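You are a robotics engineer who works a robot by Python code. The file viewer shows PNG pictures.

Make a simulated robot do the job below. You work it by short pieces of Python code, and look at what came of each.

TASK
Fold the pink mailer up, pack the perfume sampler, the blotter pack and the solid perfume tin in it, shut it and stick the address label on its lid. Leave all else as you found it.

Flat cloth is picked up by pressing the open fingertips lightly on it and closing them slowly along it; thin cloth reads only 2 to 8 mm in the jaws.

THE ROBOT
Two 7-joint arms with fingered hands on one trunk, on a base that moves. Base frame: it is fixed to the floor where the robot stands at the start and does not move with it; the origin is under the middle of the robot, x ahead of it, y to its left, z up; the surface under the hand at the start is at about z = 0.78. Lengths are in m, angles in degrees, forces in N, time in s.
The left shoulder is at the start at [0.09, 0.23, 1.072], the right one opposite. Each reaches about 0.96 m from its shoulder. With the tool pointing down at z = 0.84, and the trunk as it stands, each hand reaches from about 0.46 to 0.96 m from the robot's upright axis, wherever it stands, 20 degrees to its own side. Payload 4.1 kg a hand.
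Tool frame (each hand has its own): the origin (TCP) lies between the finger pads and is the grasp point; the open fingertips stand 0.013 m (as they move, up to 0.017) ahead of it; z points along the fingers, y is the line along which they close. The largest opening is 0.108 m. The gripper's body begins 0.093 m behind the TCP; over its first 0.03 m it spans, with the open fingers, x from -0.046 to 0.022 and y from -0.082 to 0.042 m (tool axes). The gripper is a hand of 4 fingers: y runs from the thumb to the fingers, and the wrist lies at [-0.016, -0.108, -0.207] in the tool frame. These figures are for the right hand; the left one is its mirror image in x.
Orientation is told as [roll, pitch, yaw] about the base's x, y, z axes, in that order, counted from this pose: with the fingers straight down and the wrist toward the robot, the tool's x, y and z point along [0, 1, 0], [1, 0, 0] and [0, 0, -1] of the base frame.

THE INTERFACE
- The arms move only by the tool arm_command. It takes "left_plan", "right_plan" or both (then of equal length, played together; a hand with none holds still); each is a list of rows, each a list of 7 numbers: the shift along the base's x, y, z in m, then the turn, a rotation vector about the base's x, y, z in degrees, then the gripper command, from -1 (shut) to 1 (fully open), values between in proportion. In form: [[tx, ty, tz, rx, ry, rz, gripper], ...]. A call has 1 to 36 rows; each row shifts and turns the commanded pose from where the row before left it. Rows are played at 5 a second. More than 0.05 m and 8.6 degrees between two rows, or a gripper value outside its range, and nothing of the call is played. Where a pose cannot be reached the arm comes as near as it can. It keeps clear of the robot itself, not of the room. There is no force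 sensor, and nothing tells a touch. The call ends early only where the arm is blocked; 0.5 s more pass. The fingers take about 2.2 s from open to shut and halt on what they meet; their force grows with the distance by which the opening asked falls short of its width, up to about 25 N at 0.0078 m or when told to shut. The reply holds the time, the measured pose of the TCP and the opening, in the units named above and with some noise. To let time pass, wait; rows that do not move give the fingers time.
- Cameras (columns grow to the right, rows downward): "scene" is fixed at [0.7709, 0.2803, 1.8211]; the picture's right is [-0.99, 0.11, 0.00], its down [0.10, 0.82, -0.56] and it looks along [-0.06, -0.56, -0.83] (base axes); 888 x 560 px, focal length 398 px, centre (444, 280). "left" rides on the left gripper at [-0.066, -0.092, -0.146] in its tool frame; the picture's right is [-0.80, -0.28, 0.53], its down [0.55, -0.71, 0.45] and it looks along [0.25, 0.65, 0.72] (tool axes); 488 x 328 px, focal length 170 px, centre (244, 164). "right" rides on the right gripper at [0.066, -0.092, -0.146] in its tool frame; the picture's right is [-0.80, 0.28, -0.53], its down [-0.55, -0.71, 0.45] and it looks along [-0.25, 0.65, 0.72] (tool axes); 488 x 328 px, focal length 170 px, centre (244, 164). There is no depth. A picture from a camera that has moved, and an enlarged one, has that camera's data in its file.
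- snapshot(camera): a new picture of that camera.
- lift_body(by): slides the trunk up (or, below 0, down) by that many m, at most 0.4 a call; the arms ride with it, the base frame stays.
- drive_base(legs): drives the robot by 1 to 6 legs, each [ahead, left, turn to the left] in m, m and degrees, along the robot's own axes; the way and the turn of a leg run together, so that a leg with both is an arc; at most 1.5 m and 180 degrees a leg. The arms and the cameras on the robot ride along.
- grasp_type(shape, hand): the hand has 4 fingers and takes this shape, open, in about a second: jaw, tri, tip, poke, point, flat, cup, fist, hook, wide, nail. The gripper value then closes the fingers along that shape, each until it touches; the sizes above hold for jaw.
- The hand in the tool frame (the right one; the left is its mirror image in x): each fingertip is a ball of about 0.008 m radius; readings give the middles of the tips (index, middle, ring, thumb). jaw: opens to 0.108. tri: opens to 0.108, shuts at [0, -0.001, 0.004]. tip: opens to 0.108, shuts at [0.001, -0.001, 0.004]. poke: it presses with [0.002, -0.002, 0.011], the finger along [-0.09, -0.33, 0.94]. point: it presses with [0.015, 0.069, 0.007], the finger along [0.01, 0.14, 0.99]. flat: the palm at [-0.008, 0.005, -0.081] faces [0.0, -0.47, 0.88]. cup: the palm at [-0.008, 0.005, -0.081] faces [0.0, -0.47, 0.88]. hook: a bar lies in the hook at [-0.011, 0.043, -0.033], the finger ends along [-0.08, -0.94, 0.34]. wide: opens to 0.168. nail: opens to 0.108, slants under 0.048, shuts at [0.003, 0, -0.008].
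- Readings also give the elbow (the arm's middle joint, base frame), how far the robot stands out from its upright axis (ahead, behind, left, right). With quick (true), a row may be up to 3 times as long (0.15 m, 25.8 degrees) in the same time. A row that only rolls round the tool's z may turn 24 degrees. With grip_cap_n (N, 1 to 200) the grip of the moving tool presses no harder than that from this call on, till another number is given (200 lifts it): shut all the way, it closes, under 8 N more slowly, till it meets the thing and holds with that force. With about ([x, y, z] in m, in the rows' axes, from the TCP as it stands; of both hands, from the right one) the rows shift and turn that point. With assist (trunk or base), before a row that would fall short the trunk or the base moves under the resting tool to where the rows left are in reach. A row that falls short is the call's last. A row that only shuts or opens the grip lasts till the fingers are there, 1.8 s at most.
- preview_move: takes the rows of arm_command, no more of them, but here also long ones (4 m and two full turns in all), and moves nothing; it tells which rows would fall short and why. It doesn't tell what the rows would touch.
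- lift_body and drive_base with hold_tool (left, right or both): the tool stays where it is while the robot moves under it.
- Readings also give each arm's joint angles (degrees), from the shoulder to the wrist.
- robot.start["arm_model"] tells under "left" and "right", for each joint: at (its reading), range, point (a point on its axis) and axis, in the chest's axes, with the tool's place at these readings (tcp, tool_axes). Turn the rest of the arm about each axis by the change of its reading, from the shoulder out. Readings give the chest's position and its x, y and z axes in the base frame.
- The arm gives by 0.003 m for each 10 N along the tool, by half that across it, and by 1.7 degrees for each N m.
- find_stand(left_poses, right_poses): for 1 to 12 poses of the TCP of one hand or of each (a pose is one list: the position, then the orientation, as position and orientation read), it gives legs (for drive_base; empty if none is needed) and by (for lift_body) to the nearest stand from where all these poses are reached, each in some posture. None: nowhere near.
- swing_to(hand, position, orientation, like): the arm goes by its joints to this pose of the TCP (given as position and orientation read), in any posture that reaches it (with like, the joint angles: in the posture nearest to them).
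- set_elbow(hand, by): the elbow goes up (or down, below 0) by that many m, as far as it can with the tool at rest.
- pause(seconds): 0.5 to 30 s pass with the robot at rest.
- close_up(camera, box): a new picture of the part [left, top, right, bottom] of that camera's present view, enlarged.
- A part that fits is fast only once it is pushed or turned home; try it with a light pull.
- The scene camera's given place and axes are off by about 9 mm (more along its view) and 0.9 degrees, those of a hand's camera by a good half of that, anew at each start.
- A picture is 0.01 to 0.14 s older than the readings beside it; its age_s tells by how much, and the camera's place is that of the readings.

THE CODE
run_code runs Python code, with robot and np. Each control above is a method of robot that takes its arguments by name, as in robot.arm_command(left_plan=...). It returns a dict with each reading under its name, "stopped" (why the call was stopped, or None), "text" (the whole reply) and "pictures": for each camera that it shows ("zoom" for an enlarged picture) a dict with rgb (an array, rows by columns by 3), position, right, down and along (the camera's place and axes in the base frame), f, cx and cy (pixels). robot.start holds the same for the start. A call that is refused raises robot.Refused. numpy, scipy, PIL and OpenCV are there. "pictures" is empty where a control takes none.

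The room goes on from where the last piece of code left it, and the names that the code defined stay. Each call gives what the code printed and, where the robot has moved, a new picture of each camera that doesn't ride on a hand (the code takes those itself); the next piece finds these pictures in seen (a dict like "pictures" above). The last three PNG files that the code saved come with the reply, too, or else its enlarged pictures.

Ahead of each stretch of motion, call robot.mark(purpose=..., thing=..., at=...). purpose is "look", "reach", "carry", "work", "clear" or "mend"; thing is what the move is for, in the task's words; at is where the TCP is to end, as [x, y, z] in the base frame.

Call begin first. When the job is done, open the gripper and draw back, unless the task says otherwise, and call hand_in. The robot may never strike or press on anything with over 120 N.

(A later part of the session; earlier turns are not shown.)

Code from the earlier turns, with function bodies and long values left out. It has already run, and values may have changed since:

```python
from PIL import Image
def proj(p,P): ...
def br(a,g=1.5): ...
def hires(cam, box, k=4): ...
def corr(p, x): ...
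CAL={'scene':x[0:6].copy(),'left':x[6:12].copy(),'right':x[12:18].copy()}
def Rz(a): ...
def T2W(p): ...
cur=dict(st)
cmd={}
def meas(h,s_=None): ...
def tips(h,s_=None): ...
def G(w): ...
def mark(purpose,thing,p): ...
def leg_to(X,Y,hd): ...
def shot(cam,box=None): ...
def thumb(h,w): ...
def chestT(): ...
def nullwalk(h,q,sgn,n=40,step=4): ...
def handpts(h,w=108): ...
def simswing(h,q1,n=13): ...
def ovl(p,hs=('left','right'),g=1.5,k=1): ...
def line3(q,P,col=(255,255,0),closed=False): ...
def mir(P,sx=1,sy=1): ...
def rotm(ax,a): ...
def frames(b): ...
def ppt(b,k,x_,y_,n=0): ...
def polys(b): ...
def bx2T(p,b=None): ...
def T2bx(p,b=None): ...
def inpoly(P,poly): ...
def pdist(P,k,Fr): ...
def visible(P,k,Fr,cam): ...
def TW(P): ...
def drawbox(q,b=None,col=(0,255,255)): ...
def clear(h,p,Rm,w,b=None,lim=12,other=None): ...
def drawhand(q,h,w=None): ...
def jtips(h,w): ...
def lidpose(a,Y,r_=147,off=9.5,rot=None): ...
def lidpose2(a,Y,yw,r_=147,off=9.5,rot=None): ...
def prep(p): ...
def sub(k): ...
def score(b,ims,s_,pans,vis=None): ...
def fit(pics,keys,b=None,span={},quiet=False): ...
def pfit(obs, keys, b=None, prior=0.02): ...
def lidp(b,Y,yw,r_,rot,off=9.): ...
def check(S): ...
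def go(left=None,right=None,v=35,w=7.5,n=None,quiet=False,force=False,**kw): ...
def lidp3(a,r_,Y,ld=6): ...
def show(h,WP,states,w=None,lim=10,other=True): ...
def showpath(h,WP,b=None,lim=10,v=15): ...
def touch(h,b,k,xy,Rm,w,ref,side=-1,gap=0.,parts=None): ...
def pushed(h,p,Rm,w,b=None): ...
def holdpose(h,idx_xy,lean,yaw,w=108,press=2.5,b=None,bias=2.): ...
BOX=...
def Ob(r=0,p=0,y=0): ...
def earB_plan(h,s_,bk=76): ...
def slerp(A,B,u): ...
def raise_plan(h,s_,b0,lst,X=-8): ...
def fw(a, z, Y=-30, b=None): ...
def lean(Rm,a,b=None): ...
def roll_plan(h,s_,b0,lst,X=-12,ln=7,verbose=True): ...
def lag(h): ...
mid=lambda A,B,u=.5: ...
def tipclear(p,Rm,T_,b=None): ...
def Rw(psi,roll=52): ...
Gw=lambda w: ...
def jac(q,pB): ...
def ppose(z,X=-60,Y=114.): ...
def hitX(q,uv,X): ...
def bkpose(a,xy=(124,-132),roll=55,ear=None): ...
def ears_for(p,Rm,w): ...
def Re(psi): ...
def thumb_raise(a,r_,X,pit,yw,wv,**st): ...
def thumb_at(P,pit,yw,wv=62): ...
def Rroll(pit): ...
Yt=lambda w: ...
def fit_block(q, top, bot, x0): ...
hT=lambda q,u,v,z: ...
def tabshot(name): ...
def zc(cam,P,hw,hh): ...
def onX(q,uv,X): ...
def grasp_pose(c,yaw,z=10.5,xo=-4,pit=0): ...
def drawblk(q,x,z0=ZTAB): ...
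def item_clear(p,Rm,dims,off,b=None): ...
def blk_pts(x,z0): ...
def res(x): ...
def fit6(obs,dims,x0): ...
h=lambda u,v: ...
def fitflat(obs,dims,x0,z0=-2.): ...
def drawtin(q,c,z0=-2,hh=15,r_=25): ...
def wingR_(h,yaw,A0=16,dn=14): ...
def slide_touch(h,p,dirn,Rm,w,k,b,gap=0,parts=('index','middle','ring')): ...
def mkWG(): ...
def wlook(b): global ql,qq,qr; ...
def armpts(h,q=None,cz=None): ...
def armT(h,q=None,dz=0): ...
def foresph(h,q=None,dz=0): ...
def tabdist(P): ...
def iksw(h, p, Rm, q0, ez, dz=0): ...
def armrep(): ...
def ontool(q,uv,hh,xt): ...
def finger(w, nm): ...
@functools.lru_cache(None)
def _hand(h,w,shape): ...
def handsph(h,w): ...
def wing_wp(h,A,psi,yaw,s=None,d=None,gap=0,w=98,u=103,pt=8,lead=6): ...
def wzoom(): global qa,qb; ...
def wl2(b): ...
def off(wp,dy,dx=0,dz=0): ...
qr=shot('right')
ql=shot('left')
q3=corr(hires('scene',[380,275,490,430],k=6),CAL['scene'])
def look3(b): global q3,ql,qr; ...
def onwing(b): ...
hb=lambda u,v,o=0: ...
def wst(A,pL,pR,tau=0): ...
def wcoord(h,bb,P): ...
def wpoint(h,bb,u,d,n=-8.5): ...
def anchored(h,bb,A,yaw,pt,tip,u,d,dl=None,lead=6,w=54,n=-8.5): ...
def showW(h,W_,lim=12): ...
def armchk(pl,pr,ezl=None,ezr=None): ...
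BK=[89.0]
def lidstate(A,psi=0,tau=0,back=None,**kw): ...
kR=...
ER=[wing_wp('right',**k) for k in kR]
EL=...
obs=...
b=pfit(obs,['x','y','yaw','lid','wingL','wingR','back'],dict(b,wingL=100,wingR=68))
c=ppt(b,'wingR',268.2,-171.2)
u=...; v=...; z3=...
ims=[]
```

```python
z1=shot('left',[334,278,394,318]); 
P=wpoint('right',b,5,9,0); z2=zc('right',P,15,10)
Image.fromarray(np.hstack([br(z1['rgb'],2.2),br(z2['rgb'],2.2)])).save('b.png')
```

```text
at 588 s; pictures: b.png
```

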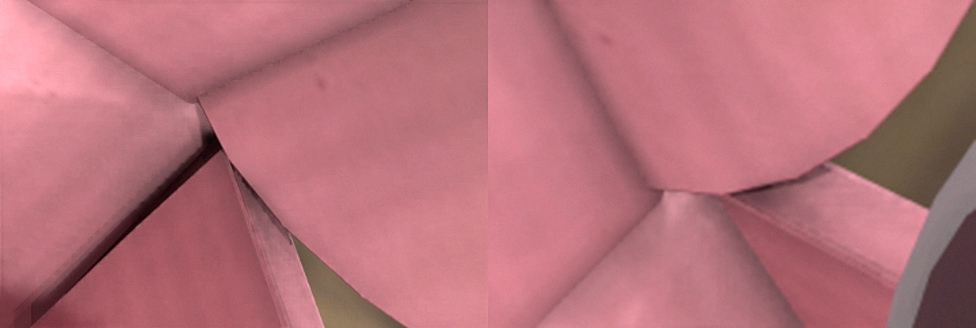

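```python
BK[0]=89.5
def edge_anchor(h,bb,A,yaw,pt,w,tl,u=103,lead=6):
    sg,k=(1,'wingL') if h=='left' else (-1,'wingR'); Rm=wingR_(h,yaw,A0=A,dn=A+pt)@Rz(lead*sg)
    return (ppt(bb,k,147.5+u,171.2*sg)-Rm@tl,Rm,G(w)),bb,lead
tl=(ppt(b,'wingR',147.5+106,-171.2)-cmd['right'][0])@cmd['right'][1]; print('edge in tool',np.round(tl,1))
cL=wcoord('left',b,cmd['left'][0]+cmd['left'][1]@jtips('left',54)[0]); print('left tip',np.round(cL,1))
ST=[(10,103,64),(4.5,102,66),(4,102,74),(4,102,82),(4,102,98)]
ER=[edge_anchor('right',wst(*s_),s_[0],yw,pt_,108,tl+[0,dy,0],u=106) for s_,yw,pt_,dy in zip(ST[:4],(26,26,26,27),(22,24,24,24),(0,0,3,6))]
w5=wing_wp('right',A=4,psi=98,yaw=32,d=44,u=98,w=108,pt=24); ER.append((w5[0],wst(*ST[4]),6))
EL=[anchored('left',wst(*s_),s_[0],45,pt_,0,cL[0],cL[1],n=cL[2]) for s_,pt_ in zip(ST,(22,24,24,24,24))]
print(np.round(cmd['right'][0])); showW('right',ER); print(np.round(cmd['left'][0])); showW('left',EL)
for (wr,bb,_),(wl,_,_) in zip(ER,EL): print(clear('right',wr[0],wr[1],108,bb,-20,other=(wl[0],wl[1],54)),armchk(wl,wr))
```

```text
edge in tool [ 10.3  40.3 -12.8]
left tip [111.1  33.5  -8.2]
[ 13. -90. 135.]
   [ 21. -92. 143.] lead 6 rot 2 [[98.0, 47.0, -20.0], [82.0, 57.0, -24.0]] index/wingR 5
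   [ 29. -92. 151.] lead 6 rot 5 [[99.0, 45.0, -20.0], [82.0, 55.0, -23.0]] index/wingR 5
   [ 29. -80. 151.] lead 6 rot 5 [[99.0, 43.0, -14.0], [82.0, 52.0, -19.0]] index/wingR 3
   [ 28. -69. 151.] lead 6 rot 5 [[98.0, 42.0, -9.0], [82.0, 50.0, -15.0]] index/wingR -0
   [ 23. -58. 150.] lead 6 rot 8 [[98.0, 44.0, -8.0], [82.0, 49.0, -17.0]] index/wingR 0
[ 68.  95. 152.]
   [ 77.  95. 160.] lead 6 rot 5 [[111.0, 33.0, -8.0], [95.0, 37.0, -19.0]] index/wingL -0
   [ 86.  92. 166.] lead 6 rot 8 [[111.0, 33.0, -8.0], [95.0, 36.0, -18.0]] index/wingL -0
   [ 87.  92. 167.] lead 6 rot 8 [[111.0, 33.0, -8.0], [95.0, 36.0, -18.0]] index/wingL -0
   [ 87.  92. 167.] lead 6 rot 8 [[111.0, 33.0, -8.0], [95.0, 36.0, -18.0]] index/wingL -0
   [ 87.  92. 167.] lead 6 rot 8 [[111.0, 33.0, -8.0], [95.0, 36.0, -18.0]] index/wingL -0
 qR [10, 6, -50, 114, -65, -93, 133] qL [15, 36, -41, 124, -16, -46, 117] table 84 65 each other 76
 qR [11, 3, -47, 115, -64, -92, 129] qL [16, 34, -39, 125, -9, -50, 114] table 92 70 each other 68
 qR [10, 1, -47, 114, -65, -92, 129] qL [17, 34, -39, 125, -8, -50, 114] table 92 71 each other 58
 qR [10, 0, -48, 113, -65, -91, 129] qL [17, 34, -39, 125, -8, -50, 114] table 92 73 each other 51
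 qR [11, 3, -51, 115, -62, -90, 129] qL [17, 34, -39, 125, -8, -50, 114] table 92 76 each other 64
at 588 s; pictures: none, as the robot has not moved
```

```python
mark('work','pink mailer lid wings',ER[2][0][0])
go(left=[e[0] for e in EL[:3]],right=[e[0] for e in ER[:3]],v=5,w=4)
b=wst(*ST[2]); look3(b); onwing(b); armrep()
P=wpoint('right',b,5,9,0); z2=zc('right',P,21,14); Image.fromarray(br(z2['rgb'],2.2)).save('c.png')
```

```text
left t=590.2 pos [ 87.2  92.2 169.7] err [0.7 0.3 2.8] [ 0.2 -0.2 -0.1] w 0.0538 q [20, 42, -45, 125, -12, -49, 125]
right t=590.2 pos [ 28.8 -82.4 152.7] err [-0.  -2.   1.3] [-0.  -0.2 -0.2] w 0.1039 q [14, 4, -51, 114, -62, -97, 131]
left on wing (u,d,n): [[113.0, 32.0, -9.0], [97.0, 36.0, -17.0], [83.0, 40.0, -28.0]] [ 35.  34.  35. -35.]
right on wing (u,d,n): [[98.0, 45.0, -10.0], [84.0, 52.0, -21.0], [92.0, 129.0, 34.0]] [ 54.  61.  -7. -61.]
elbows [-303.  466.  124.] [-338. -238.   25.] table 108 68 each other 72
at 590 s; pictures: scene, a.png, b.png, c.png
```

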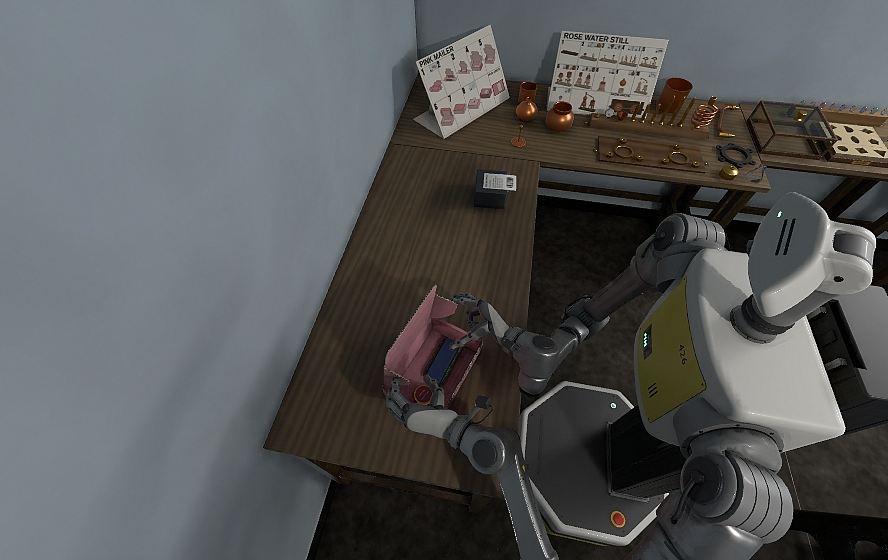

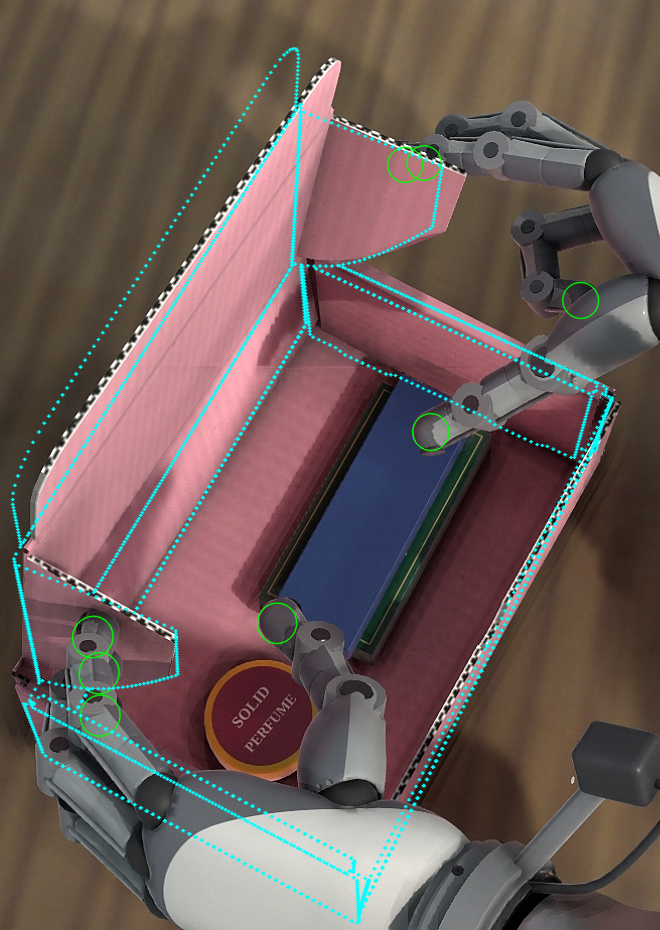

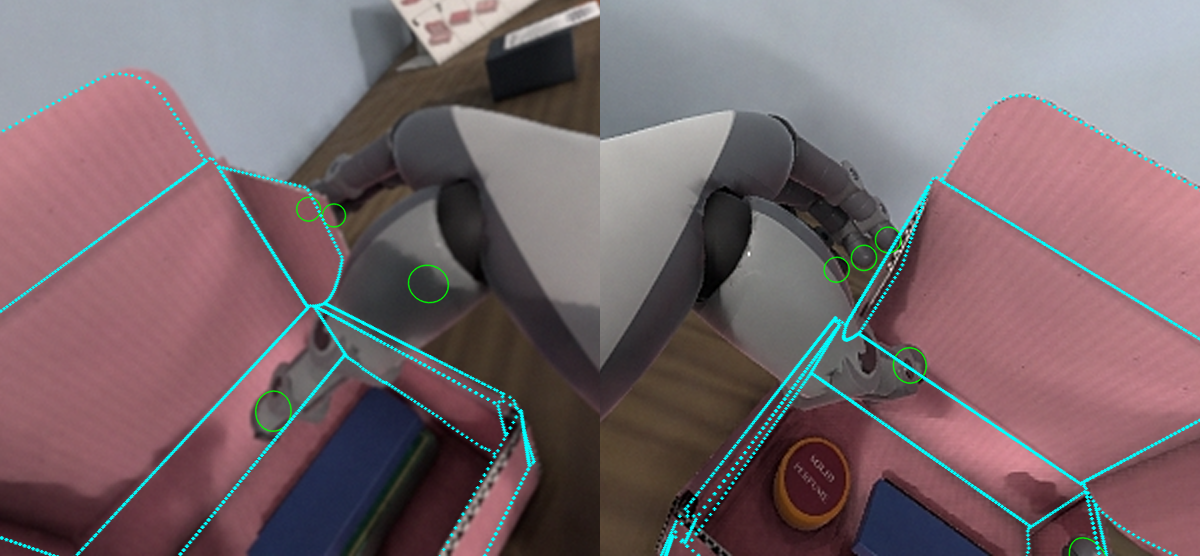

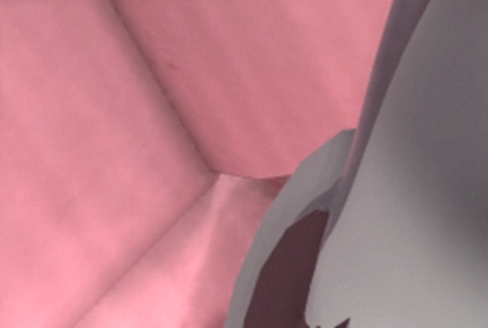

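```python
obs=[(qr,'lid',(297,-110),hb(222,156)),(qr,'front',(-147,-118),hb(518,408)),
(ql,'lid',(297,110),hb(935,177,600)),(ql,'front',(-147,118),hb(676,495,600)),
(q3,'wingL',(268.2,171.2),(174,638)),(q3,'wingR',(268.2,-171.2),(466,171)),(q3,'wingR',(213,-171.2),(446,232)),(q3,'lid',(297,110),(25,548)),(q3,'back',(147.5,118),(14,675)),(q3,'wingR',(290,-110),(334,119)),(q3,'front',(-147,-118),(619,404)),(q3,'lid',(147.5,-110),(305,259))]
b=pfit(obs,['x','y','yaw','lid','wingL','wingR','back'],dict(b,yaw=-20))
print('A',b['lid']+b['back']-90); look3(b); onwing(b); BOX.update(x=b['x'],y=b['y'],yaw=b['yaw'])
c=ppt(b,'wingR',268.2,-171.2); print(np.round((c-meas('right')[0])@meas('right')[1]))
P=wpoint('right',b,5,9,0); z1=zc('left',P,21,14); u,v=proj(shot('scene'),TW(P[None]))[0]
z3=corr(hires('scene',[int(u-10),int(v-8),int(u+14),int(v+8)],k=22),CAL['scene'])
Image.fromarray(np.hstack([br(z1['rgb'],2.0),br(z3['rgb'],2.0)[:328]])).save('c.png')
```

```text
{'x': 60.2, 'y': 1.3, 'yaw': -19.1, 'lid': 7.5, 'wingL': 100.3, 'wingR': 70.0, 'back': 90.5} res mm [1.2 6.2 2.9 8.3 0.3 1.4 1.5 2.4 2.1 1.7 3.8 2.9]
A 8.031884579852857
left on wing (u,d,n): [[117.0, 33.0, -10.0], [101.0, 39.0, -17.0], [87.0, 45.0, -29.0]] [ 35.  34.  35. -35.]
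right on wing (u,d,n): [[100.0, 36.0, -9.0], [86.0, 44.0, -19.0], [100.0, 119.0, 36.0]] [ 54.  61.  -7. -61.]
[ 14.  41. -26.]
at 590 s; pictures: a.png, b.png, c.png
```

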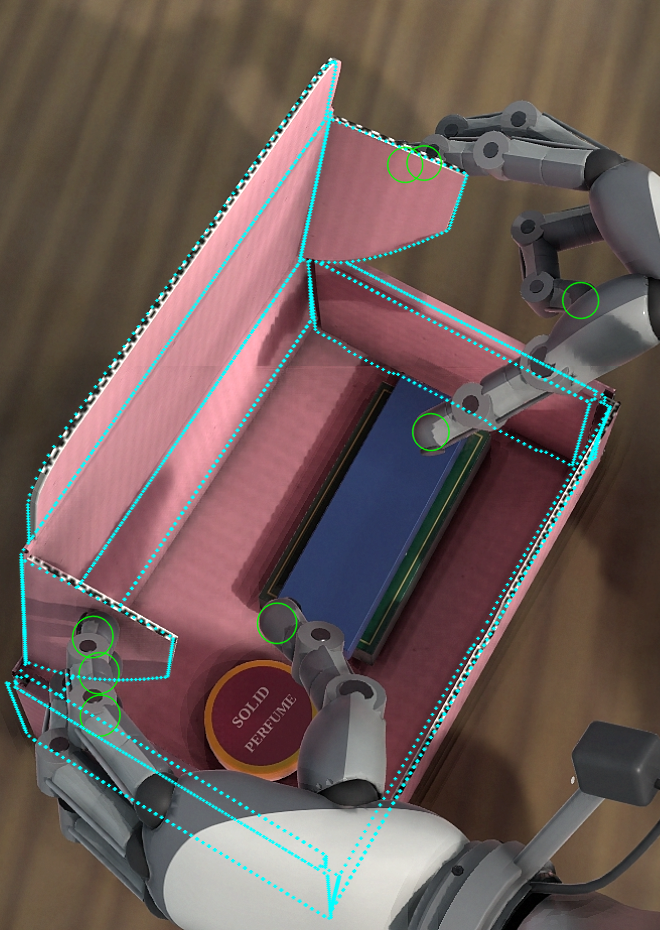

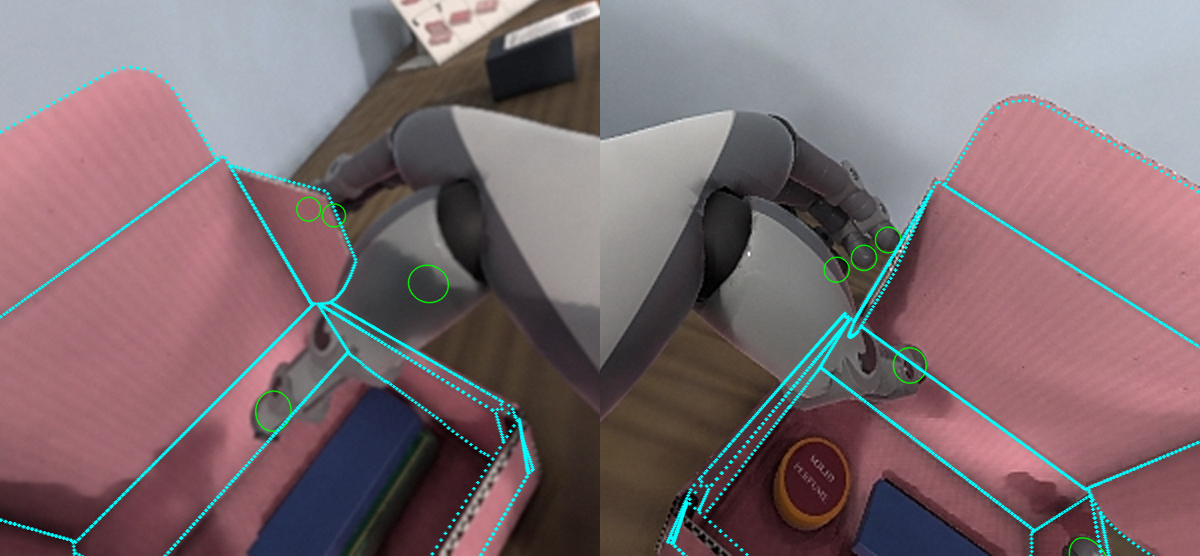

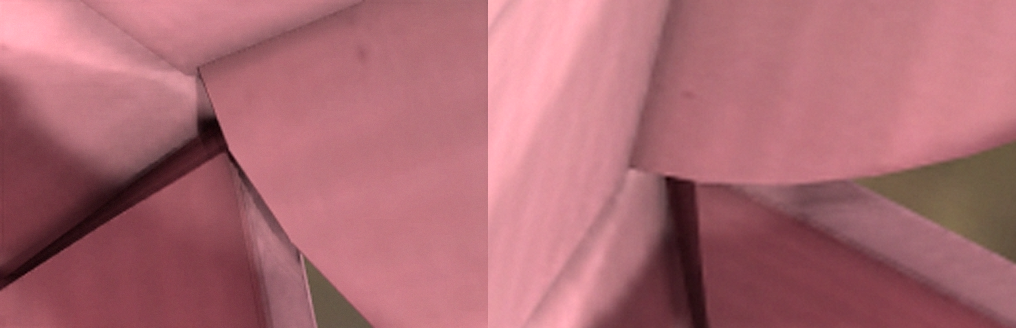

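```python
BK[0]=90
tl=(ppt(b,'wingR',147.5+112,-171.2)-cmd['right'][0])@cmd['right'][1]; print('edge in tool',np.round(tl,1))
cL=wcoord('left',b,cmd['left'][0]+cmd['left'][1]@jtips('left',54)[0]); print('left tip',np.round(cL,1))
e1=edge_anchor('right',wst(7.5,100,82),7.5,22,21,108,tl,u=112); showW('right',[e1]); print(np.round(cmd['right'][0]),armchk(cmd['left'],e1[0]),clear('right',*e1[0][:2],108,e1[1],-20,other=(*cmd['left'],54)))
mark('work','pink mailer right lid wing',e1[0][0])
go(right=[e1[0]],v=4,w=3)
b=wst(7.5,100,82); look3(b); onwing(b); armrep()
P=wpoint('right',b,5,9,0); z1=zc('left',P,21,14); u,v=proj(shot('scene'),TW(P[None]))[0]
z3=corr(hires('scene',[int(u-10),int(v-8),int(u+14),int(v+8)],k=22),CAL['scene'])
Image.fromarray(np.hstack([br(z1['rgb'],2.0),br(z3['rgb'],2.0)[:328]])).save('c.png')
```

```text
edge in tool [  7.2  42.5 -22.8]
left tip [114.5  34.9  -8.9]
   [ 38. -70. 152.] lead 6 rot 8 [[102.0, 32.0, -11.0], [86.0, 41.0, -17.0]] index/wingR -1
[ 29. -80. 151.] qR [12, -4, -46, 106, -72, -93, 134] qL [21, 42, -46, 124, -13, -49, 127] table 105 57 each other 39 
right t=591.5 pos [ 38.5 -68.8 151.6] err [ 0.9  1.  -0.1] [0.3 0.1 0.4] w 0.1037 q [16, 0, -50, 107, -68, -100, 136]
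left on wing (u,d,n): [[116.0, 35.0, -11.0], [101.0, 41.0, -18.0], [87.0, 46.0, -29.0]] [ 36.  34.  35. -35.]
right on wing (u,d,n): [[101.0, 32.0, -5.0], [86.0, 40.0, -15.0], [95.0, 121.0, 33.0]] [ 56.  61.  -7. -61.]
elbows [-303.  466.  124.] [-333. -213.   27.] table 108 55 each other 41
at 592 s; pictures: scene, a.png, b.png, c.png
```

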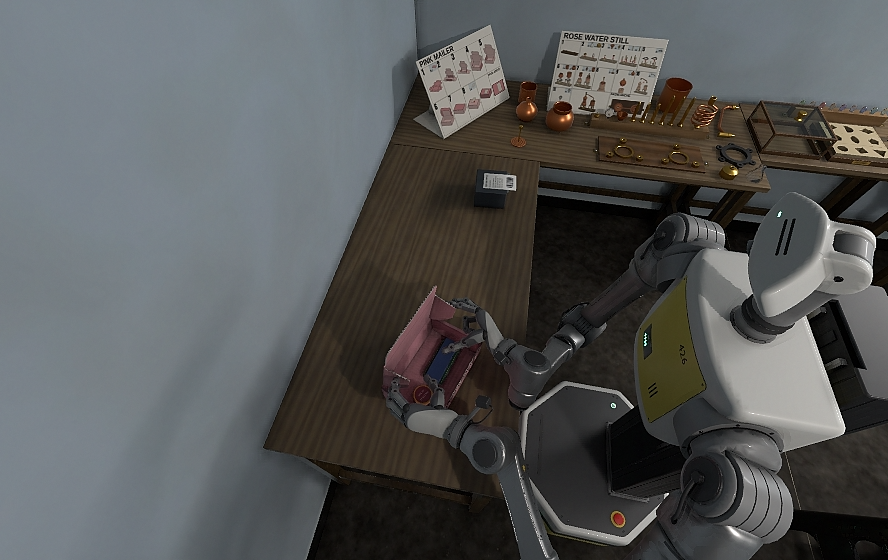

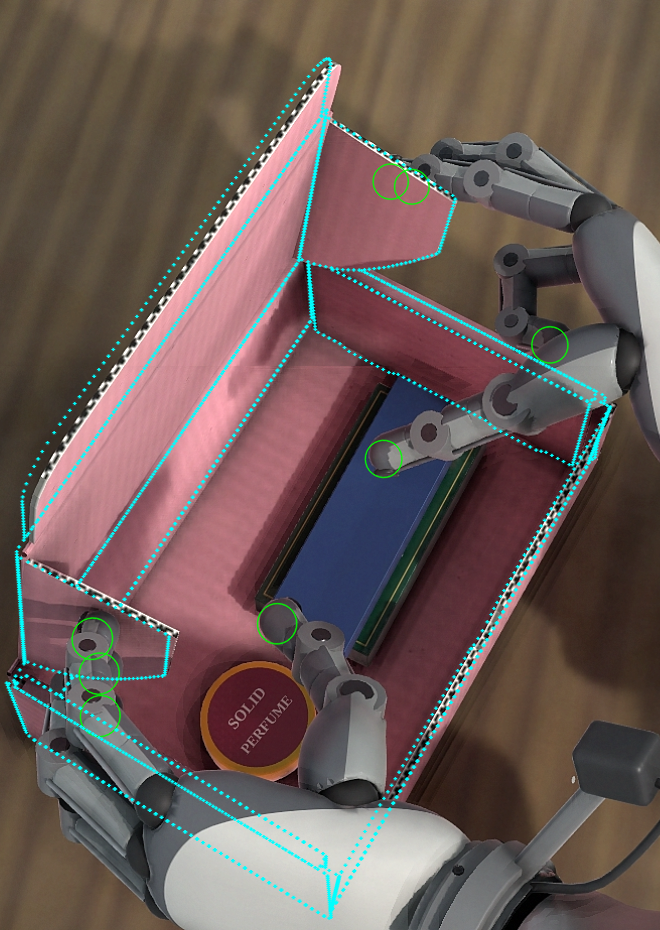

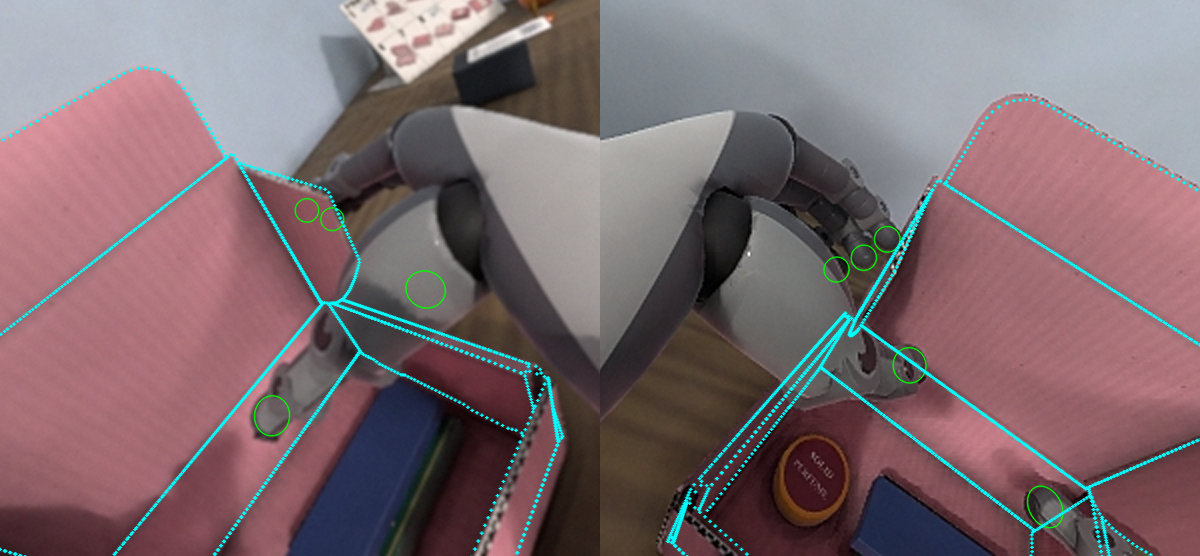

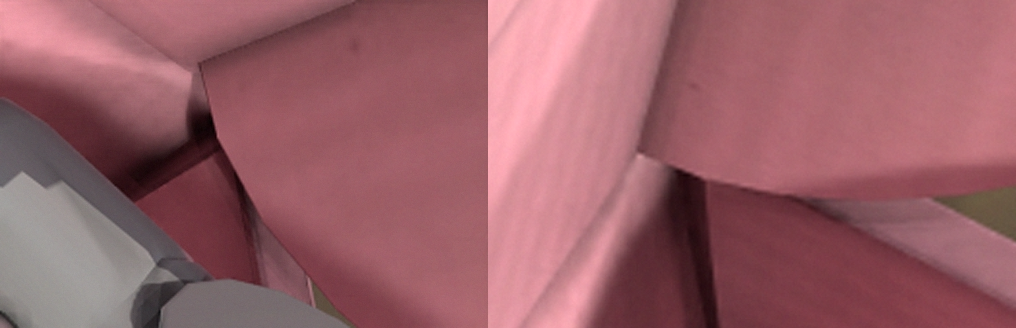

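```python
BOX['y']+=1.0
b=wst(8,102,82.5)
cR=wcoord('right',b,tips('right')[0]); print(np.round(cR,1))
t0=jtips('right',108)[0]; tm=1000*np.array(cur['right_fingertips'])[0]; print(t0,tm)
bb=wst(8,102,98); Rm=wingR_('right',21,A0=8,dn=8+21)@Rz(-6); e2=((wpoint('right',bb,cR[0],cR[1]-1.5,-8)-Rm@(0.5*(t0+tm)),Rm,G(108)),bb,6)
showW('right',[e2]); print(np.round(cmd['right'][0]),armchk(cmd['left'],e2[0]),clear('right',*e2[0][:2],108,e2[1],-20,other=(*cmd['left'],54)))
mark('work','pink mailer right lid wing',e2[0][0])
go(right=[e2[0]],v=3,w=3)
b=bb; look3(b); onwing(b); armrep()
```

```text
[100.7  30.9  -6.7]
[ 9.  60.5  4. ] [ 8.5 56.   5.1]
   [ 42. -60. 150.] lead 6 rot 1 [[101.0, 29.0, -10.0], [85.0, 35.0, -18.0]] index/wingR 2
[ 38. -70. 152.] qR [10, -8, -43, 103, -76, -90, 134] qL [21, 42, -46, 124, -13, -49, 127] table 105 58 each other 25 
right t=593.0 pos [ 40.5 -59.5 153.2] err [-1.4  0.3  2.8] [-0.1 -0.   0.2] w 0.104 q [17, -2, -50, 104, -69, -100, 137]
left on wing (u,d,n): [[117.0, 34.0, -11.0], [101.0, 39.0, -18.0], [87.0, 45.0, -29.0]] [ 36.  34.  35. -35.]
right on wing (u,d,n): [[103.0, 32.0, -3.0], [88.0, 37.0, -17.0], [98.0, 127.0, 8.0]] [ 53.  61.  -7. -61.]
elbows [-303.  466.  124.] [-324. -202.   30.] table 108 51 each other 29
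at 593 s; pictures: scene, a.png, b.png
```

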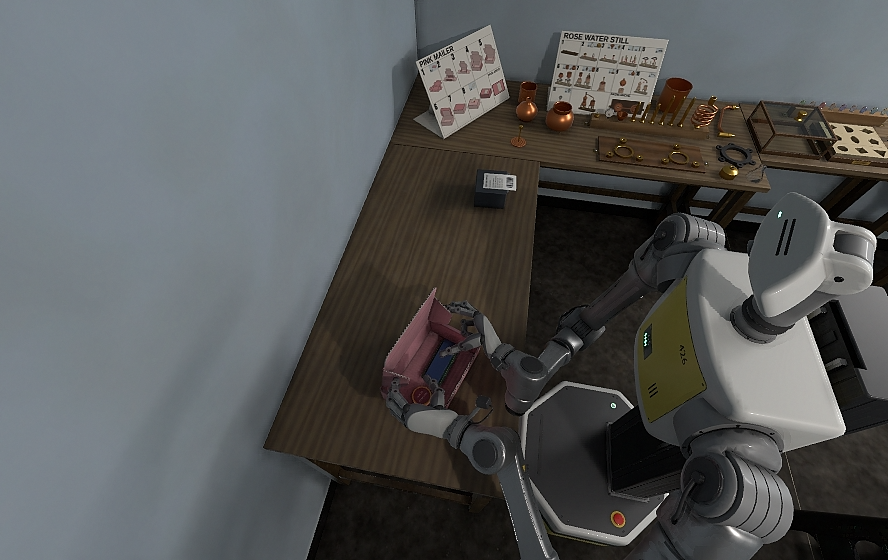

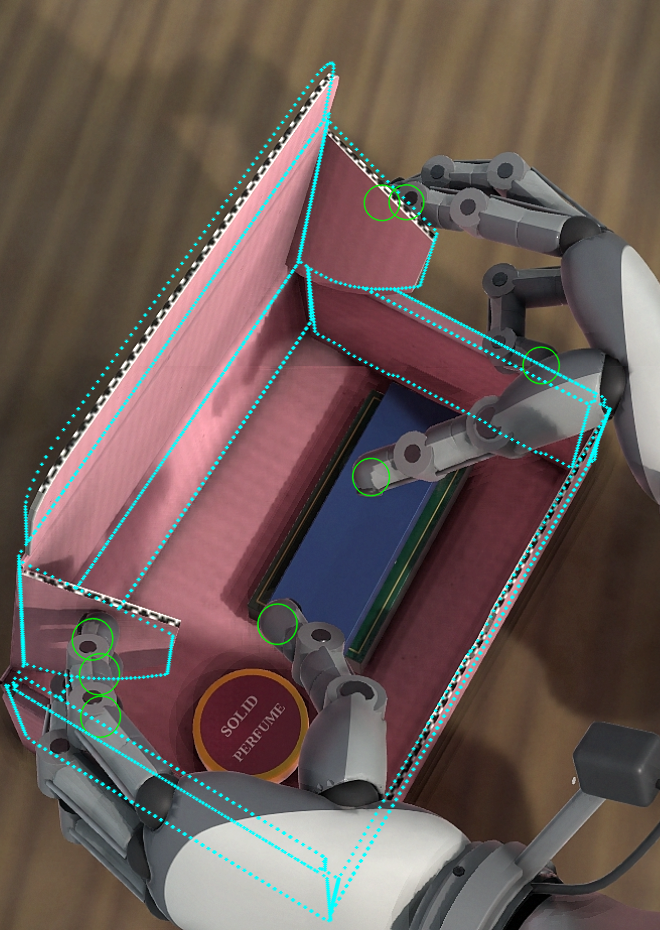

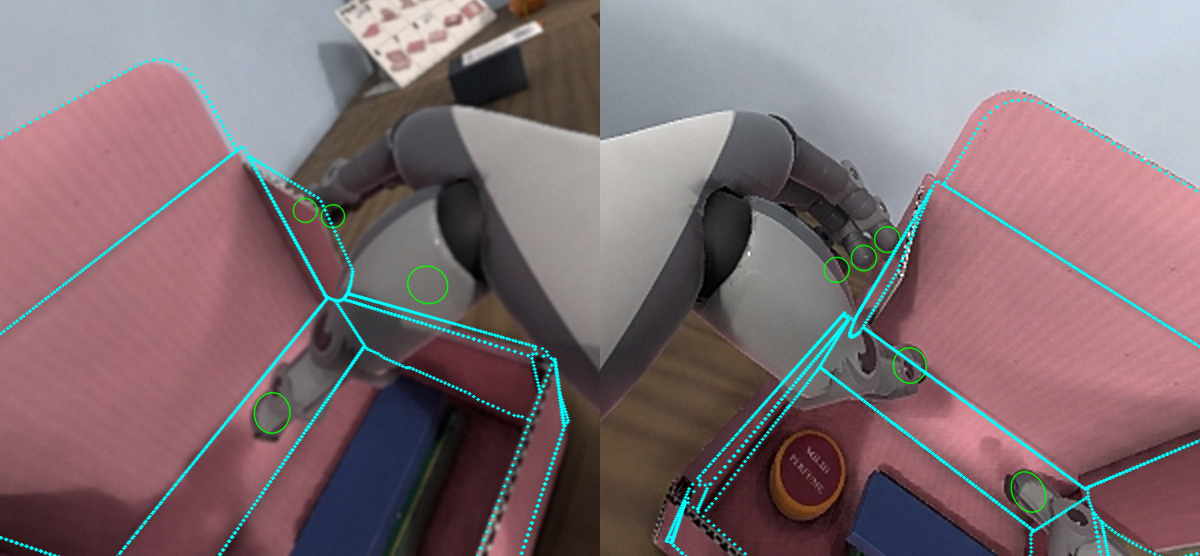

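```python
obs=[(qr,'lid',(297,-110),hb(237,153)),(qr,'front',(-147,-118),hb(553,368)),
(ql,'lid',(297,110),hb(926,173,600)),(ql,'front',(-147,118),hb(672,485,600)),
(q3,'wingL',(268.2,171.2),(180,625)),(q3,'wingR',(268.2,-171.2),(434,238)),(q3,'wingR',(213,-171.2),(417,289)),(q3,'lid',(297,110),(20,564)),(q3,'back',(147.5,118),(3,677)),(q3,'wingR',(290,-110),(330,132)),(q3,'lid',(147.5,-110),(303,263))]
b=pfit(obs,['x','y','yaw','lid','wingL','wingR','back'],dict(b,wingL=110))
A0=b['lid']+b['back']-90; print('A',A0); look3(b); onwing(b); BOX.update(x=b['x'],y=b['y'],yaw=b['yaw']); B0=dict(BOX)
tR=1000*np.array(cur['right_fingertips'])[0]
cL=wcoord('left',b,cmd['left'][0]+cmd['left'][1]@jtips('left',54)[0]); cR=wcoord('right',b,cmd['right'][0]+cmd['right'][1]@jtips('right',108)[0]); print(np.round(cL,1),np.round(cR,1))
def capt(seq):
    CL,CR=[],[]
    for A,yw,yl,pl,yr,pr in seq:
        BOX.update(B0); BOX['yaw']=yw; bb=wst(A,b['wingL']-3*(A>15),b['wingR'])
        CL.append(anchored('left',bb,A,yl,pl,0,cL[0],cL[1],n=cL[2])); CR.append(anchored('right',bb,A,yr,pr,0,cR[0],cR[1],n=cR[2]))
    BOX.update(B0); return CL,CR
CL,CR=capt([(19,-16,44,22,24,20),(30,-13,43,20,28,19),(40,-10,42,18,31,18),(49,-7,42,17,33,17)])
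print(np.round(cmd['right'][0])); showW('right',CR,25); print(np.round(cmd['left'][0])); showW('left',CL,25)
for (wr,bb,_),(wl,_,_) in zip(CR,CL): print(clear('right',wr[0],wr[1],108,bb,-20,other=(wl[0],wl[1],54)),armchk(wl,wr,ezl=90,ezr=25),np.round(wr[0]+wr[1]@jtips('right',108)[3]),np.round(wl[0]+wl[1]@jtips('left',54)[3]))
```

```text
{'x': 61.8, 'y': 7.1, 'yaw': -19.7, 'lid': 10.4, 'wingL': 110.9, 'wingR': 95.3, 'back': 88.8} res mm [3.1 1.1 3.7 4.8 2.8 2.8 2.3 2.7 4.3 0.6 5.6]
A 9.214840755234093
left on wing (u,d,n): [[118.0, 33.0, -11.0], [102.0, 38.0, -20.0], [89.0, 42.0, -32.0]] [ 36.  34.  35. -35.]
right on wing (u,d,n): [[103.0, 29.0, -6.0], [89.0, 35.0, -20.0], [100.0, 124.0, 9.0]] [ 53.  61.  -7. -61.]
[115.7  35.2 -10. ] [102.   26.3 -13.1]
[ 42. -60. 150.]
   [ 33. -83. 143.] lead 6 rot 7 [[102.0, 26.0, -13.0], [88.0, 36.0, -22.0]] index/lid 21, index/wingR 5
   [ 22. -83. 127.] lead 6 rot 15 [[102.0, 26.0, -13.0], [90.0, 37.0, -23.0]] index/lid 21, index/wingR 5
   [ 15. -85. 110.] lead 6 rot 21 [[102.0, 26.0, -13.0], [92.0, 38.0, -25.0]] index/lid 21, index/wingR 5, cring/sideR 24, cring/stripR 24
   [ 13. -88.  93.] lead 6 rot 26 [[102.0, 26.0, -13.0], [95.0, 38.0, -26.0]] thumb/front 5, index/lid 21, index/wingR 5, cring/earFR 11, cring/sideR 9, cring/stripR 10, cring/innerR 13
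[ 87.  92. 167.]
   [ 65. 103. 151.] lead 6 rot 11 [[116.0, 35.0, -10.0], [102.0, 39.0, -22.0]] index/wingL 2
   [ 45. 106. 132.] lead 6 rot 20 [[116.0, 35.0, -10.0], [104.0, 40.0, -24.0]] index/wingL 2
   [ 30. 107. 112.] lead 6 rot 28 [[116.0, 35.0, -10.0], [106.0, 41.0, -25.0]] thumb/front 19, index/wingL 2
   [ 18. 106.  93.] lead 6 rot 36 [[116.0, 35.0, -10.0], [109.0, 42.0, -26.0]] thumb/front -3, index/wingL 2, ring/earFL 22, ring/sideL 19, ring/stripL 19, ring/innerL 23
 qR [13, 5, -51, 109, -68, -95, 135] qL [13, 37, -44, 124, -27, -47, 121] table 76 49 each other 59 [ 23. -27. 122.] [ 37.  87. 136.]
 qR [12, 10, -55, 110, -69, -92, 135] qL [13, 38, -51, 121, -46, -53, 132] table 43 38 each other 75 [  8. -30. 100.] [ 21.  88. 113.]
cam/OTHER cam 31 qR [10, 13, -56, 108, -72, -88, 135] qL [14, 38, -60, 118, -59, -64, 140] table 10 13 each other 80 [ -1. -36.  78.] [10. 87. 91.]
cam/OTHER cam 10 qR [8, 15, -56, 105, -76, -85, 136] qL [18, 37, -68, 113, -65, -77, 143] table -6 -7 each other 74 [ -3. -42.  57.] [ 2. 86. 70.]
at 593 s; pictures: a.png, b.png
```

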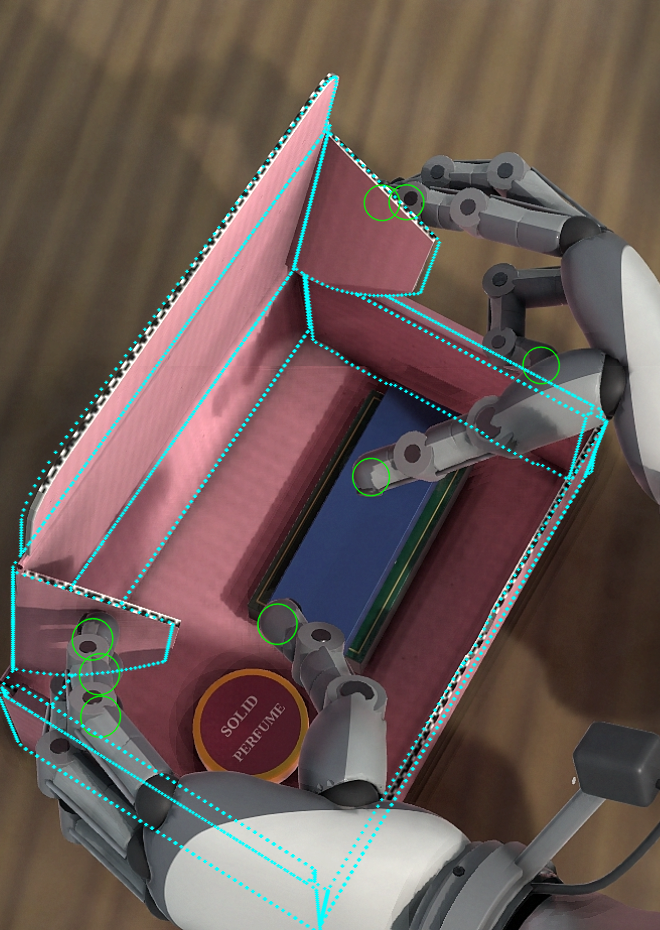

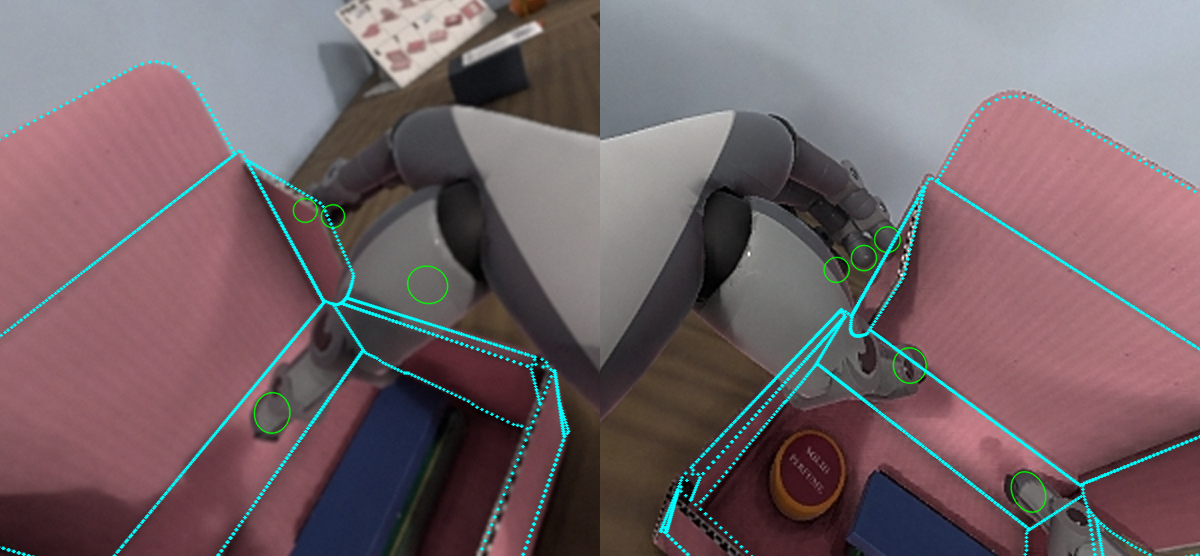

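```python
def capt(seq):
    CL,CR=[],[]
    for A,yw,(yl,pl,ll),(yr,pr,lr) in seq:
        BOX.update(B0); BOX['yaw']=yw; bb=wst(A,b['wingL']-2*(A>15),b['wingR']+1*(A>15))
        CL.append(anchored('left',bb,A,yl,pl,0,cL[0],cL[1],n=cL[2],lead=ll)); CR.append(anchored('right',bb,A,yr,pr,0,cR[0],cR[1],n=cR[2],lead=lr,w=108))
    BOX.update(B0); return CL,CR
CL,CR=capt([(19,-17,(46,22,2),(24,20,3)),(30,-14,(47,21,-5),(28,21,-2)),(40,-11,(48,22,-12),(32,22,-7)),(48,-8,(48,23,-17),(35,23,-11))])
print(np.round(cmd['right'][0])); showW('right',CR,25); print(np.round(cmd['left'][0])); showW('left',CL,25)
for (wr,bb,_),(wl,_,_) in zip(CR,CL): print(clear('right',wr[0],wr[1],108,bb,-20,other=(wl[0],wl[1],54)),armchk(wl,wr,ezl=100,ezr=30),np.round(wr[0]+wr[1]@jtips('right',108)[3]),np.round(wl[0]+wl[1]@jtips('left',54)[3]))
```

```text
[ 42. -60. 150.]
   [ 29. -56. 140.] lead 3 rot 4 [[102.0, 26.0, -13.0], [88.0, 36.0, -21.0]] index/lid 21, index/wingR 5
   [ 17. -54. 126.] lead -2 rot 7 [[102.0, 26.0, -13.0], [90.0, 38.0, -22.0]] index/lid 21, index/wingR 5
   [ 10. -54. 110.] lead -7 rot 9 [[102.0, 26.0, -13.0], [94.0, 40.0, -23.0]] thumb/front 19, index/lid 21, index/wingR 5
   [  8. -55.  95.] lead -11 rot 11 [[102.0, 26.0, -13.0], [96.0, 41.0, -23.0]] thumb/front 5, index/lid 21, index/wingR 2, cring/earFR 18, cring/sideR 16, cring/stripR 16, cring/innerR 16
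[ 87.  92. 167.]
   [ 66. 102. 152.] lead 2 rot 8 [[116.0, 35.0, -10.0], [102.0, 39.0, -22.0]] index/wingL 2
   [ 45. 103. 136.] lead -5 rot 14 [[116.0, 35.0, -10.0], [104.0, 42.0, -23.0]] index/wingL 2
   [ 29. 102. 119.] lead -12 rot 23 [[116.0, 35.0, -10.0], [107.0, 45.0, -24.0]] index/wingL 2
   [ 19.  98. 103.] lead -17 rot 32 [[116.0, 35.0, -10.0], [110.0, 47.0, -24.0]] thumb/front 15, index/wingL 2, ring/earFL 17, ring/sideL 14, ring/stripL 14, ring/innerL 17
 qR [16, 2, -54, 105, -68, -101, 139] qL [15, 39, -45, 125, -23, -48, 122] table 85 48 each other 33 [ 21.   2. 121.] [ 37.  86. 140.]
cam/OTHER cam 25 qR [16, 5, -58, 107, -65, -102, 139] qL [16, 40, -53, 125, -36, -60, 132] table 71 50 each other 20 [  6.   3. 106.] [ 19.  84. 122.]
wrist/OTHER wrist -9 qR [16, 7, -60, 107, -64, -103, 139] qL [20, 38, -64, 124, -43, -77, 139] table 57 45 each other -7 [-2.  2. 88.] [  7.  79. 104.]
wrist/OTHER wrist -55 qR [16, 8, -61, 105, -64, -104, 139] qL [26, 34, -74, 121, -46, -95, 145] table 45 32 each other -39 [-4. -0. 72.] [ 1. 72. 88.]
at 593 s; pictures: none, as the robot has not moved
```

```python
from scipy.optimize import minimize
def Rypr(h,yaw,pt,roll,byaw):
    sg=1 if h=='left' else -1; y_,p_=np.radians([yaw,pt])
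    z=np.array([np.cos(y_)*np.cos(p_),-sg*np.sin(y_)*np.cos(p_),-np.sin(p_)]); y=np.array([np.sin(y_),sg*np.cos(y_),0])
    return Rz(byaw)@np.c_[np.cross(y,z),y,z]@Rz(roll*sg)
def toypr(h,Rm,byaw):
    sg=1 if h=='left' else -1; M=Rz(-byaw)@Rm; z=M[:,2]; yaw=np.degrees(np.arctan2(-sg*z[1],z[0])); pt=np.degrees(np.arcsin(-z[2]))
    D=Rypr(h,yaw,pt,0,0).T@M; return np.array([yaw,pt,sg*np.degrees(np.arctan2(D[1,0],D[0,0]))])
for hh in ('left','right'): print(hh,np.round(toypr(hh,cmd[hh][1],BOX['yaw'])))
Wd={'left':54,'right':108}; CC={'left':cL,'right':cR}
def pose_c(h,bb,ypr):
    Rm=Rypr(h,*ypr,bb['yaw']); return (wpoint(h,bb,*CC[h])-Rm@jtips(h,Wd[h])[0],Rm,G(Wd[h]))
def clr(h,P_,bb):
    A_,nm=handsph(h,Wd[h]); P=P_[0]+A_[:,:3]@P_[1].T; Fr=frames(bb); own='wingL' if h=='left' else 'wingR'; m=99; idx=np.array([n_=='index' for n_ in nm])
    for k in ('front','lid','tuck','stripL','stripR',own):
        d=pdist(P,k,Fr)-A_[:,3]
        if k==own: d=d[~idx]+8
        m=min(m,d.min())
    return m,P,A_[:,3]
def stage(bb,x0,ez=(100,30)):
    def ev(x):
        pl,pr=pose_c('left',bb,x[:3]),pose_c('right',bb,x[3:]); ml,PL,rl=clr('left',pl,bb); mr,PR,rr=clr('right',pr,bb)
        mo=(np.linalg.norm(PL[:,None]-PR,axis=2)-rl[:,None]-rr).min(); return pl,pr,ml,mr,mo
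    def cost(x):
        pl,pr,ml,mr,mo=ev(x); wz=[(p_[0]+p_[1]@np.array([s_*16,-108,-207.]))[2] for p_,s_ in ((pl,1),(pr,-1))]
        return max(0,16-ml)**2+max(0,16-mr)**2+0.3*max(0,55-mo)**2+0.2*max(0,180-wz[0])**2+0.2*max(0,175-wz[1])**2+0.15*((x-x0)**2).sum()
    x=minimize(cost,x0,method='Powell',options=dict(xtol=0.3,ftol=1e-3)).x; return x,ev(x)
for hh,s_ in (('left',1),('right',-1)): print('wrist now',np.round(cmd[hh][0]+cmd[hh][1]@np.array([s_*16,-108,-207.])))
x=np.r_[toypr('left',cmd['left'][1],BOX['yaw']),toypr('right',cmd['right'][1],BOX['yaw'])]; CAP=[]
for A,yw in ((19,-17),(30,-14),(40,-11),(48,-8)):
    BOX.update(B0); BOX['yaw']=yw; bb=wst(A,109,96); x,(pl,pr,ml,mr,mo)=stage(bb,x); CAP.append((pl,pr,bb))
    print(A,np.round(x),np.round([ml,mr,mo]),armchk(pl,pr,ezl=100,ezr=30),'|',clear('right',pr[0],pr[1],108,bb,16),'|',clear('left',pl[0],pl[1],54,bb,16))
BOX.update(B0)
```

```text
left [40. 25.  9.]
right [20. 21.  9.]
wrist now [-105.  213.  225.]
wrist now [-164.   42.  196.]
19 [40. 25.  9. 20. 21.  9.] [20. 21. 59.] qR [16, 2, -53, 106, -67, -101, 139] qL [16, 39, -44, 127, -17, -51, 124] table 93 51 each other 29 | index/wingR 5 | index/wingL 2
30 [40. 25.  9. 20. 22.  9.] [21. 21. 58.] qR [16, 6, -58, 108, -64, -102, 142] qL [14, 40, -48, 128, -25, -54, 131] table 87 53 each other 38 | index/wingR 5 | index/wingL 2
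40 [40. 25.  9. 20. 24.  7.] [22. 21. 57.] qR [16, 8, -60, 110, -60, -103, 142] qL [12, 41, -52, 128, -32, -57, 137] table 72 59 each other 40 | index/wingR 5 | index/wingL 2
48 [41. 31. 12. 20. 27.  6.] [14. 17. 55.] qR [15, 9, -61, 113, -57, -103, 142] qL [12, 41, -55, 129, -32, -62, 132] table 76 63 each other 44 | index/wingR 5 | index/wingL 2, ring/sideL 14, ring/stripL 14
at 593 s; pictures: none, as the robot has not moved
```

```python
BOX.update(B0); BOX['yaw']=-11; bb=wst(18,110,100)
pl,pr=pose_c('left',bb,(40,25,9)),pose_c('right',bb,(21,21,9))
print(np.round(pl[0]),np.round(pr[0]),armchk(pl,pr,ezl=100,ezr=30),clear('right',pr[0],pr[1],108,bb,16,other=(pl[0],pl[1],54)))
mark('work','pink mailer lid',pr[0])
go(left=[pl],right=[pr],v=5,w=3)
b=bb; look3(b); onwing(b); armrep()
```

```text
[ 56.  98. 157.] [ 36. -57. 142.] qR [16, 6, -54, 109, -63, -96, 139] qL [17, 38, -49, 128, -24, -60, 131] table 92 52 each other 36 index/wingR 5
left t=595.3 pos [ 55.3  96.9 158.4] err [-1.1 -1.6  1. ] [-0.1 -0.2  0.2] w 0.0536 q [15, 36, -46, 129, -24, -59, 128]
right t=595.3 pos [ 36.7 -57.1 145.4] err [ 0.4 -0.3  3. ] [-0.2 -0.1  0.2] w 0.1037 q [14, 4, -53, 110, -65, -94, 137]
left on wing (u,d,n): [[118.0, 36.0, -8.0], [102.0, 43.0, -18.0], [90.0, 49.0, -31.0]] [ 34.  34.  35. -35.]
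right on wing (u,d,n): [[104.0, 27.0, -9.0], [90.0, 34.0, -21.0], [114.0, 123.0, 0.0]] [ 55.  61.  -7. -61.]
elbows [-330.  441.   92.] [-338. -238.   24.] table 92 57 each other 30
at 595 s; pictures: scene, a.png, b.png
```

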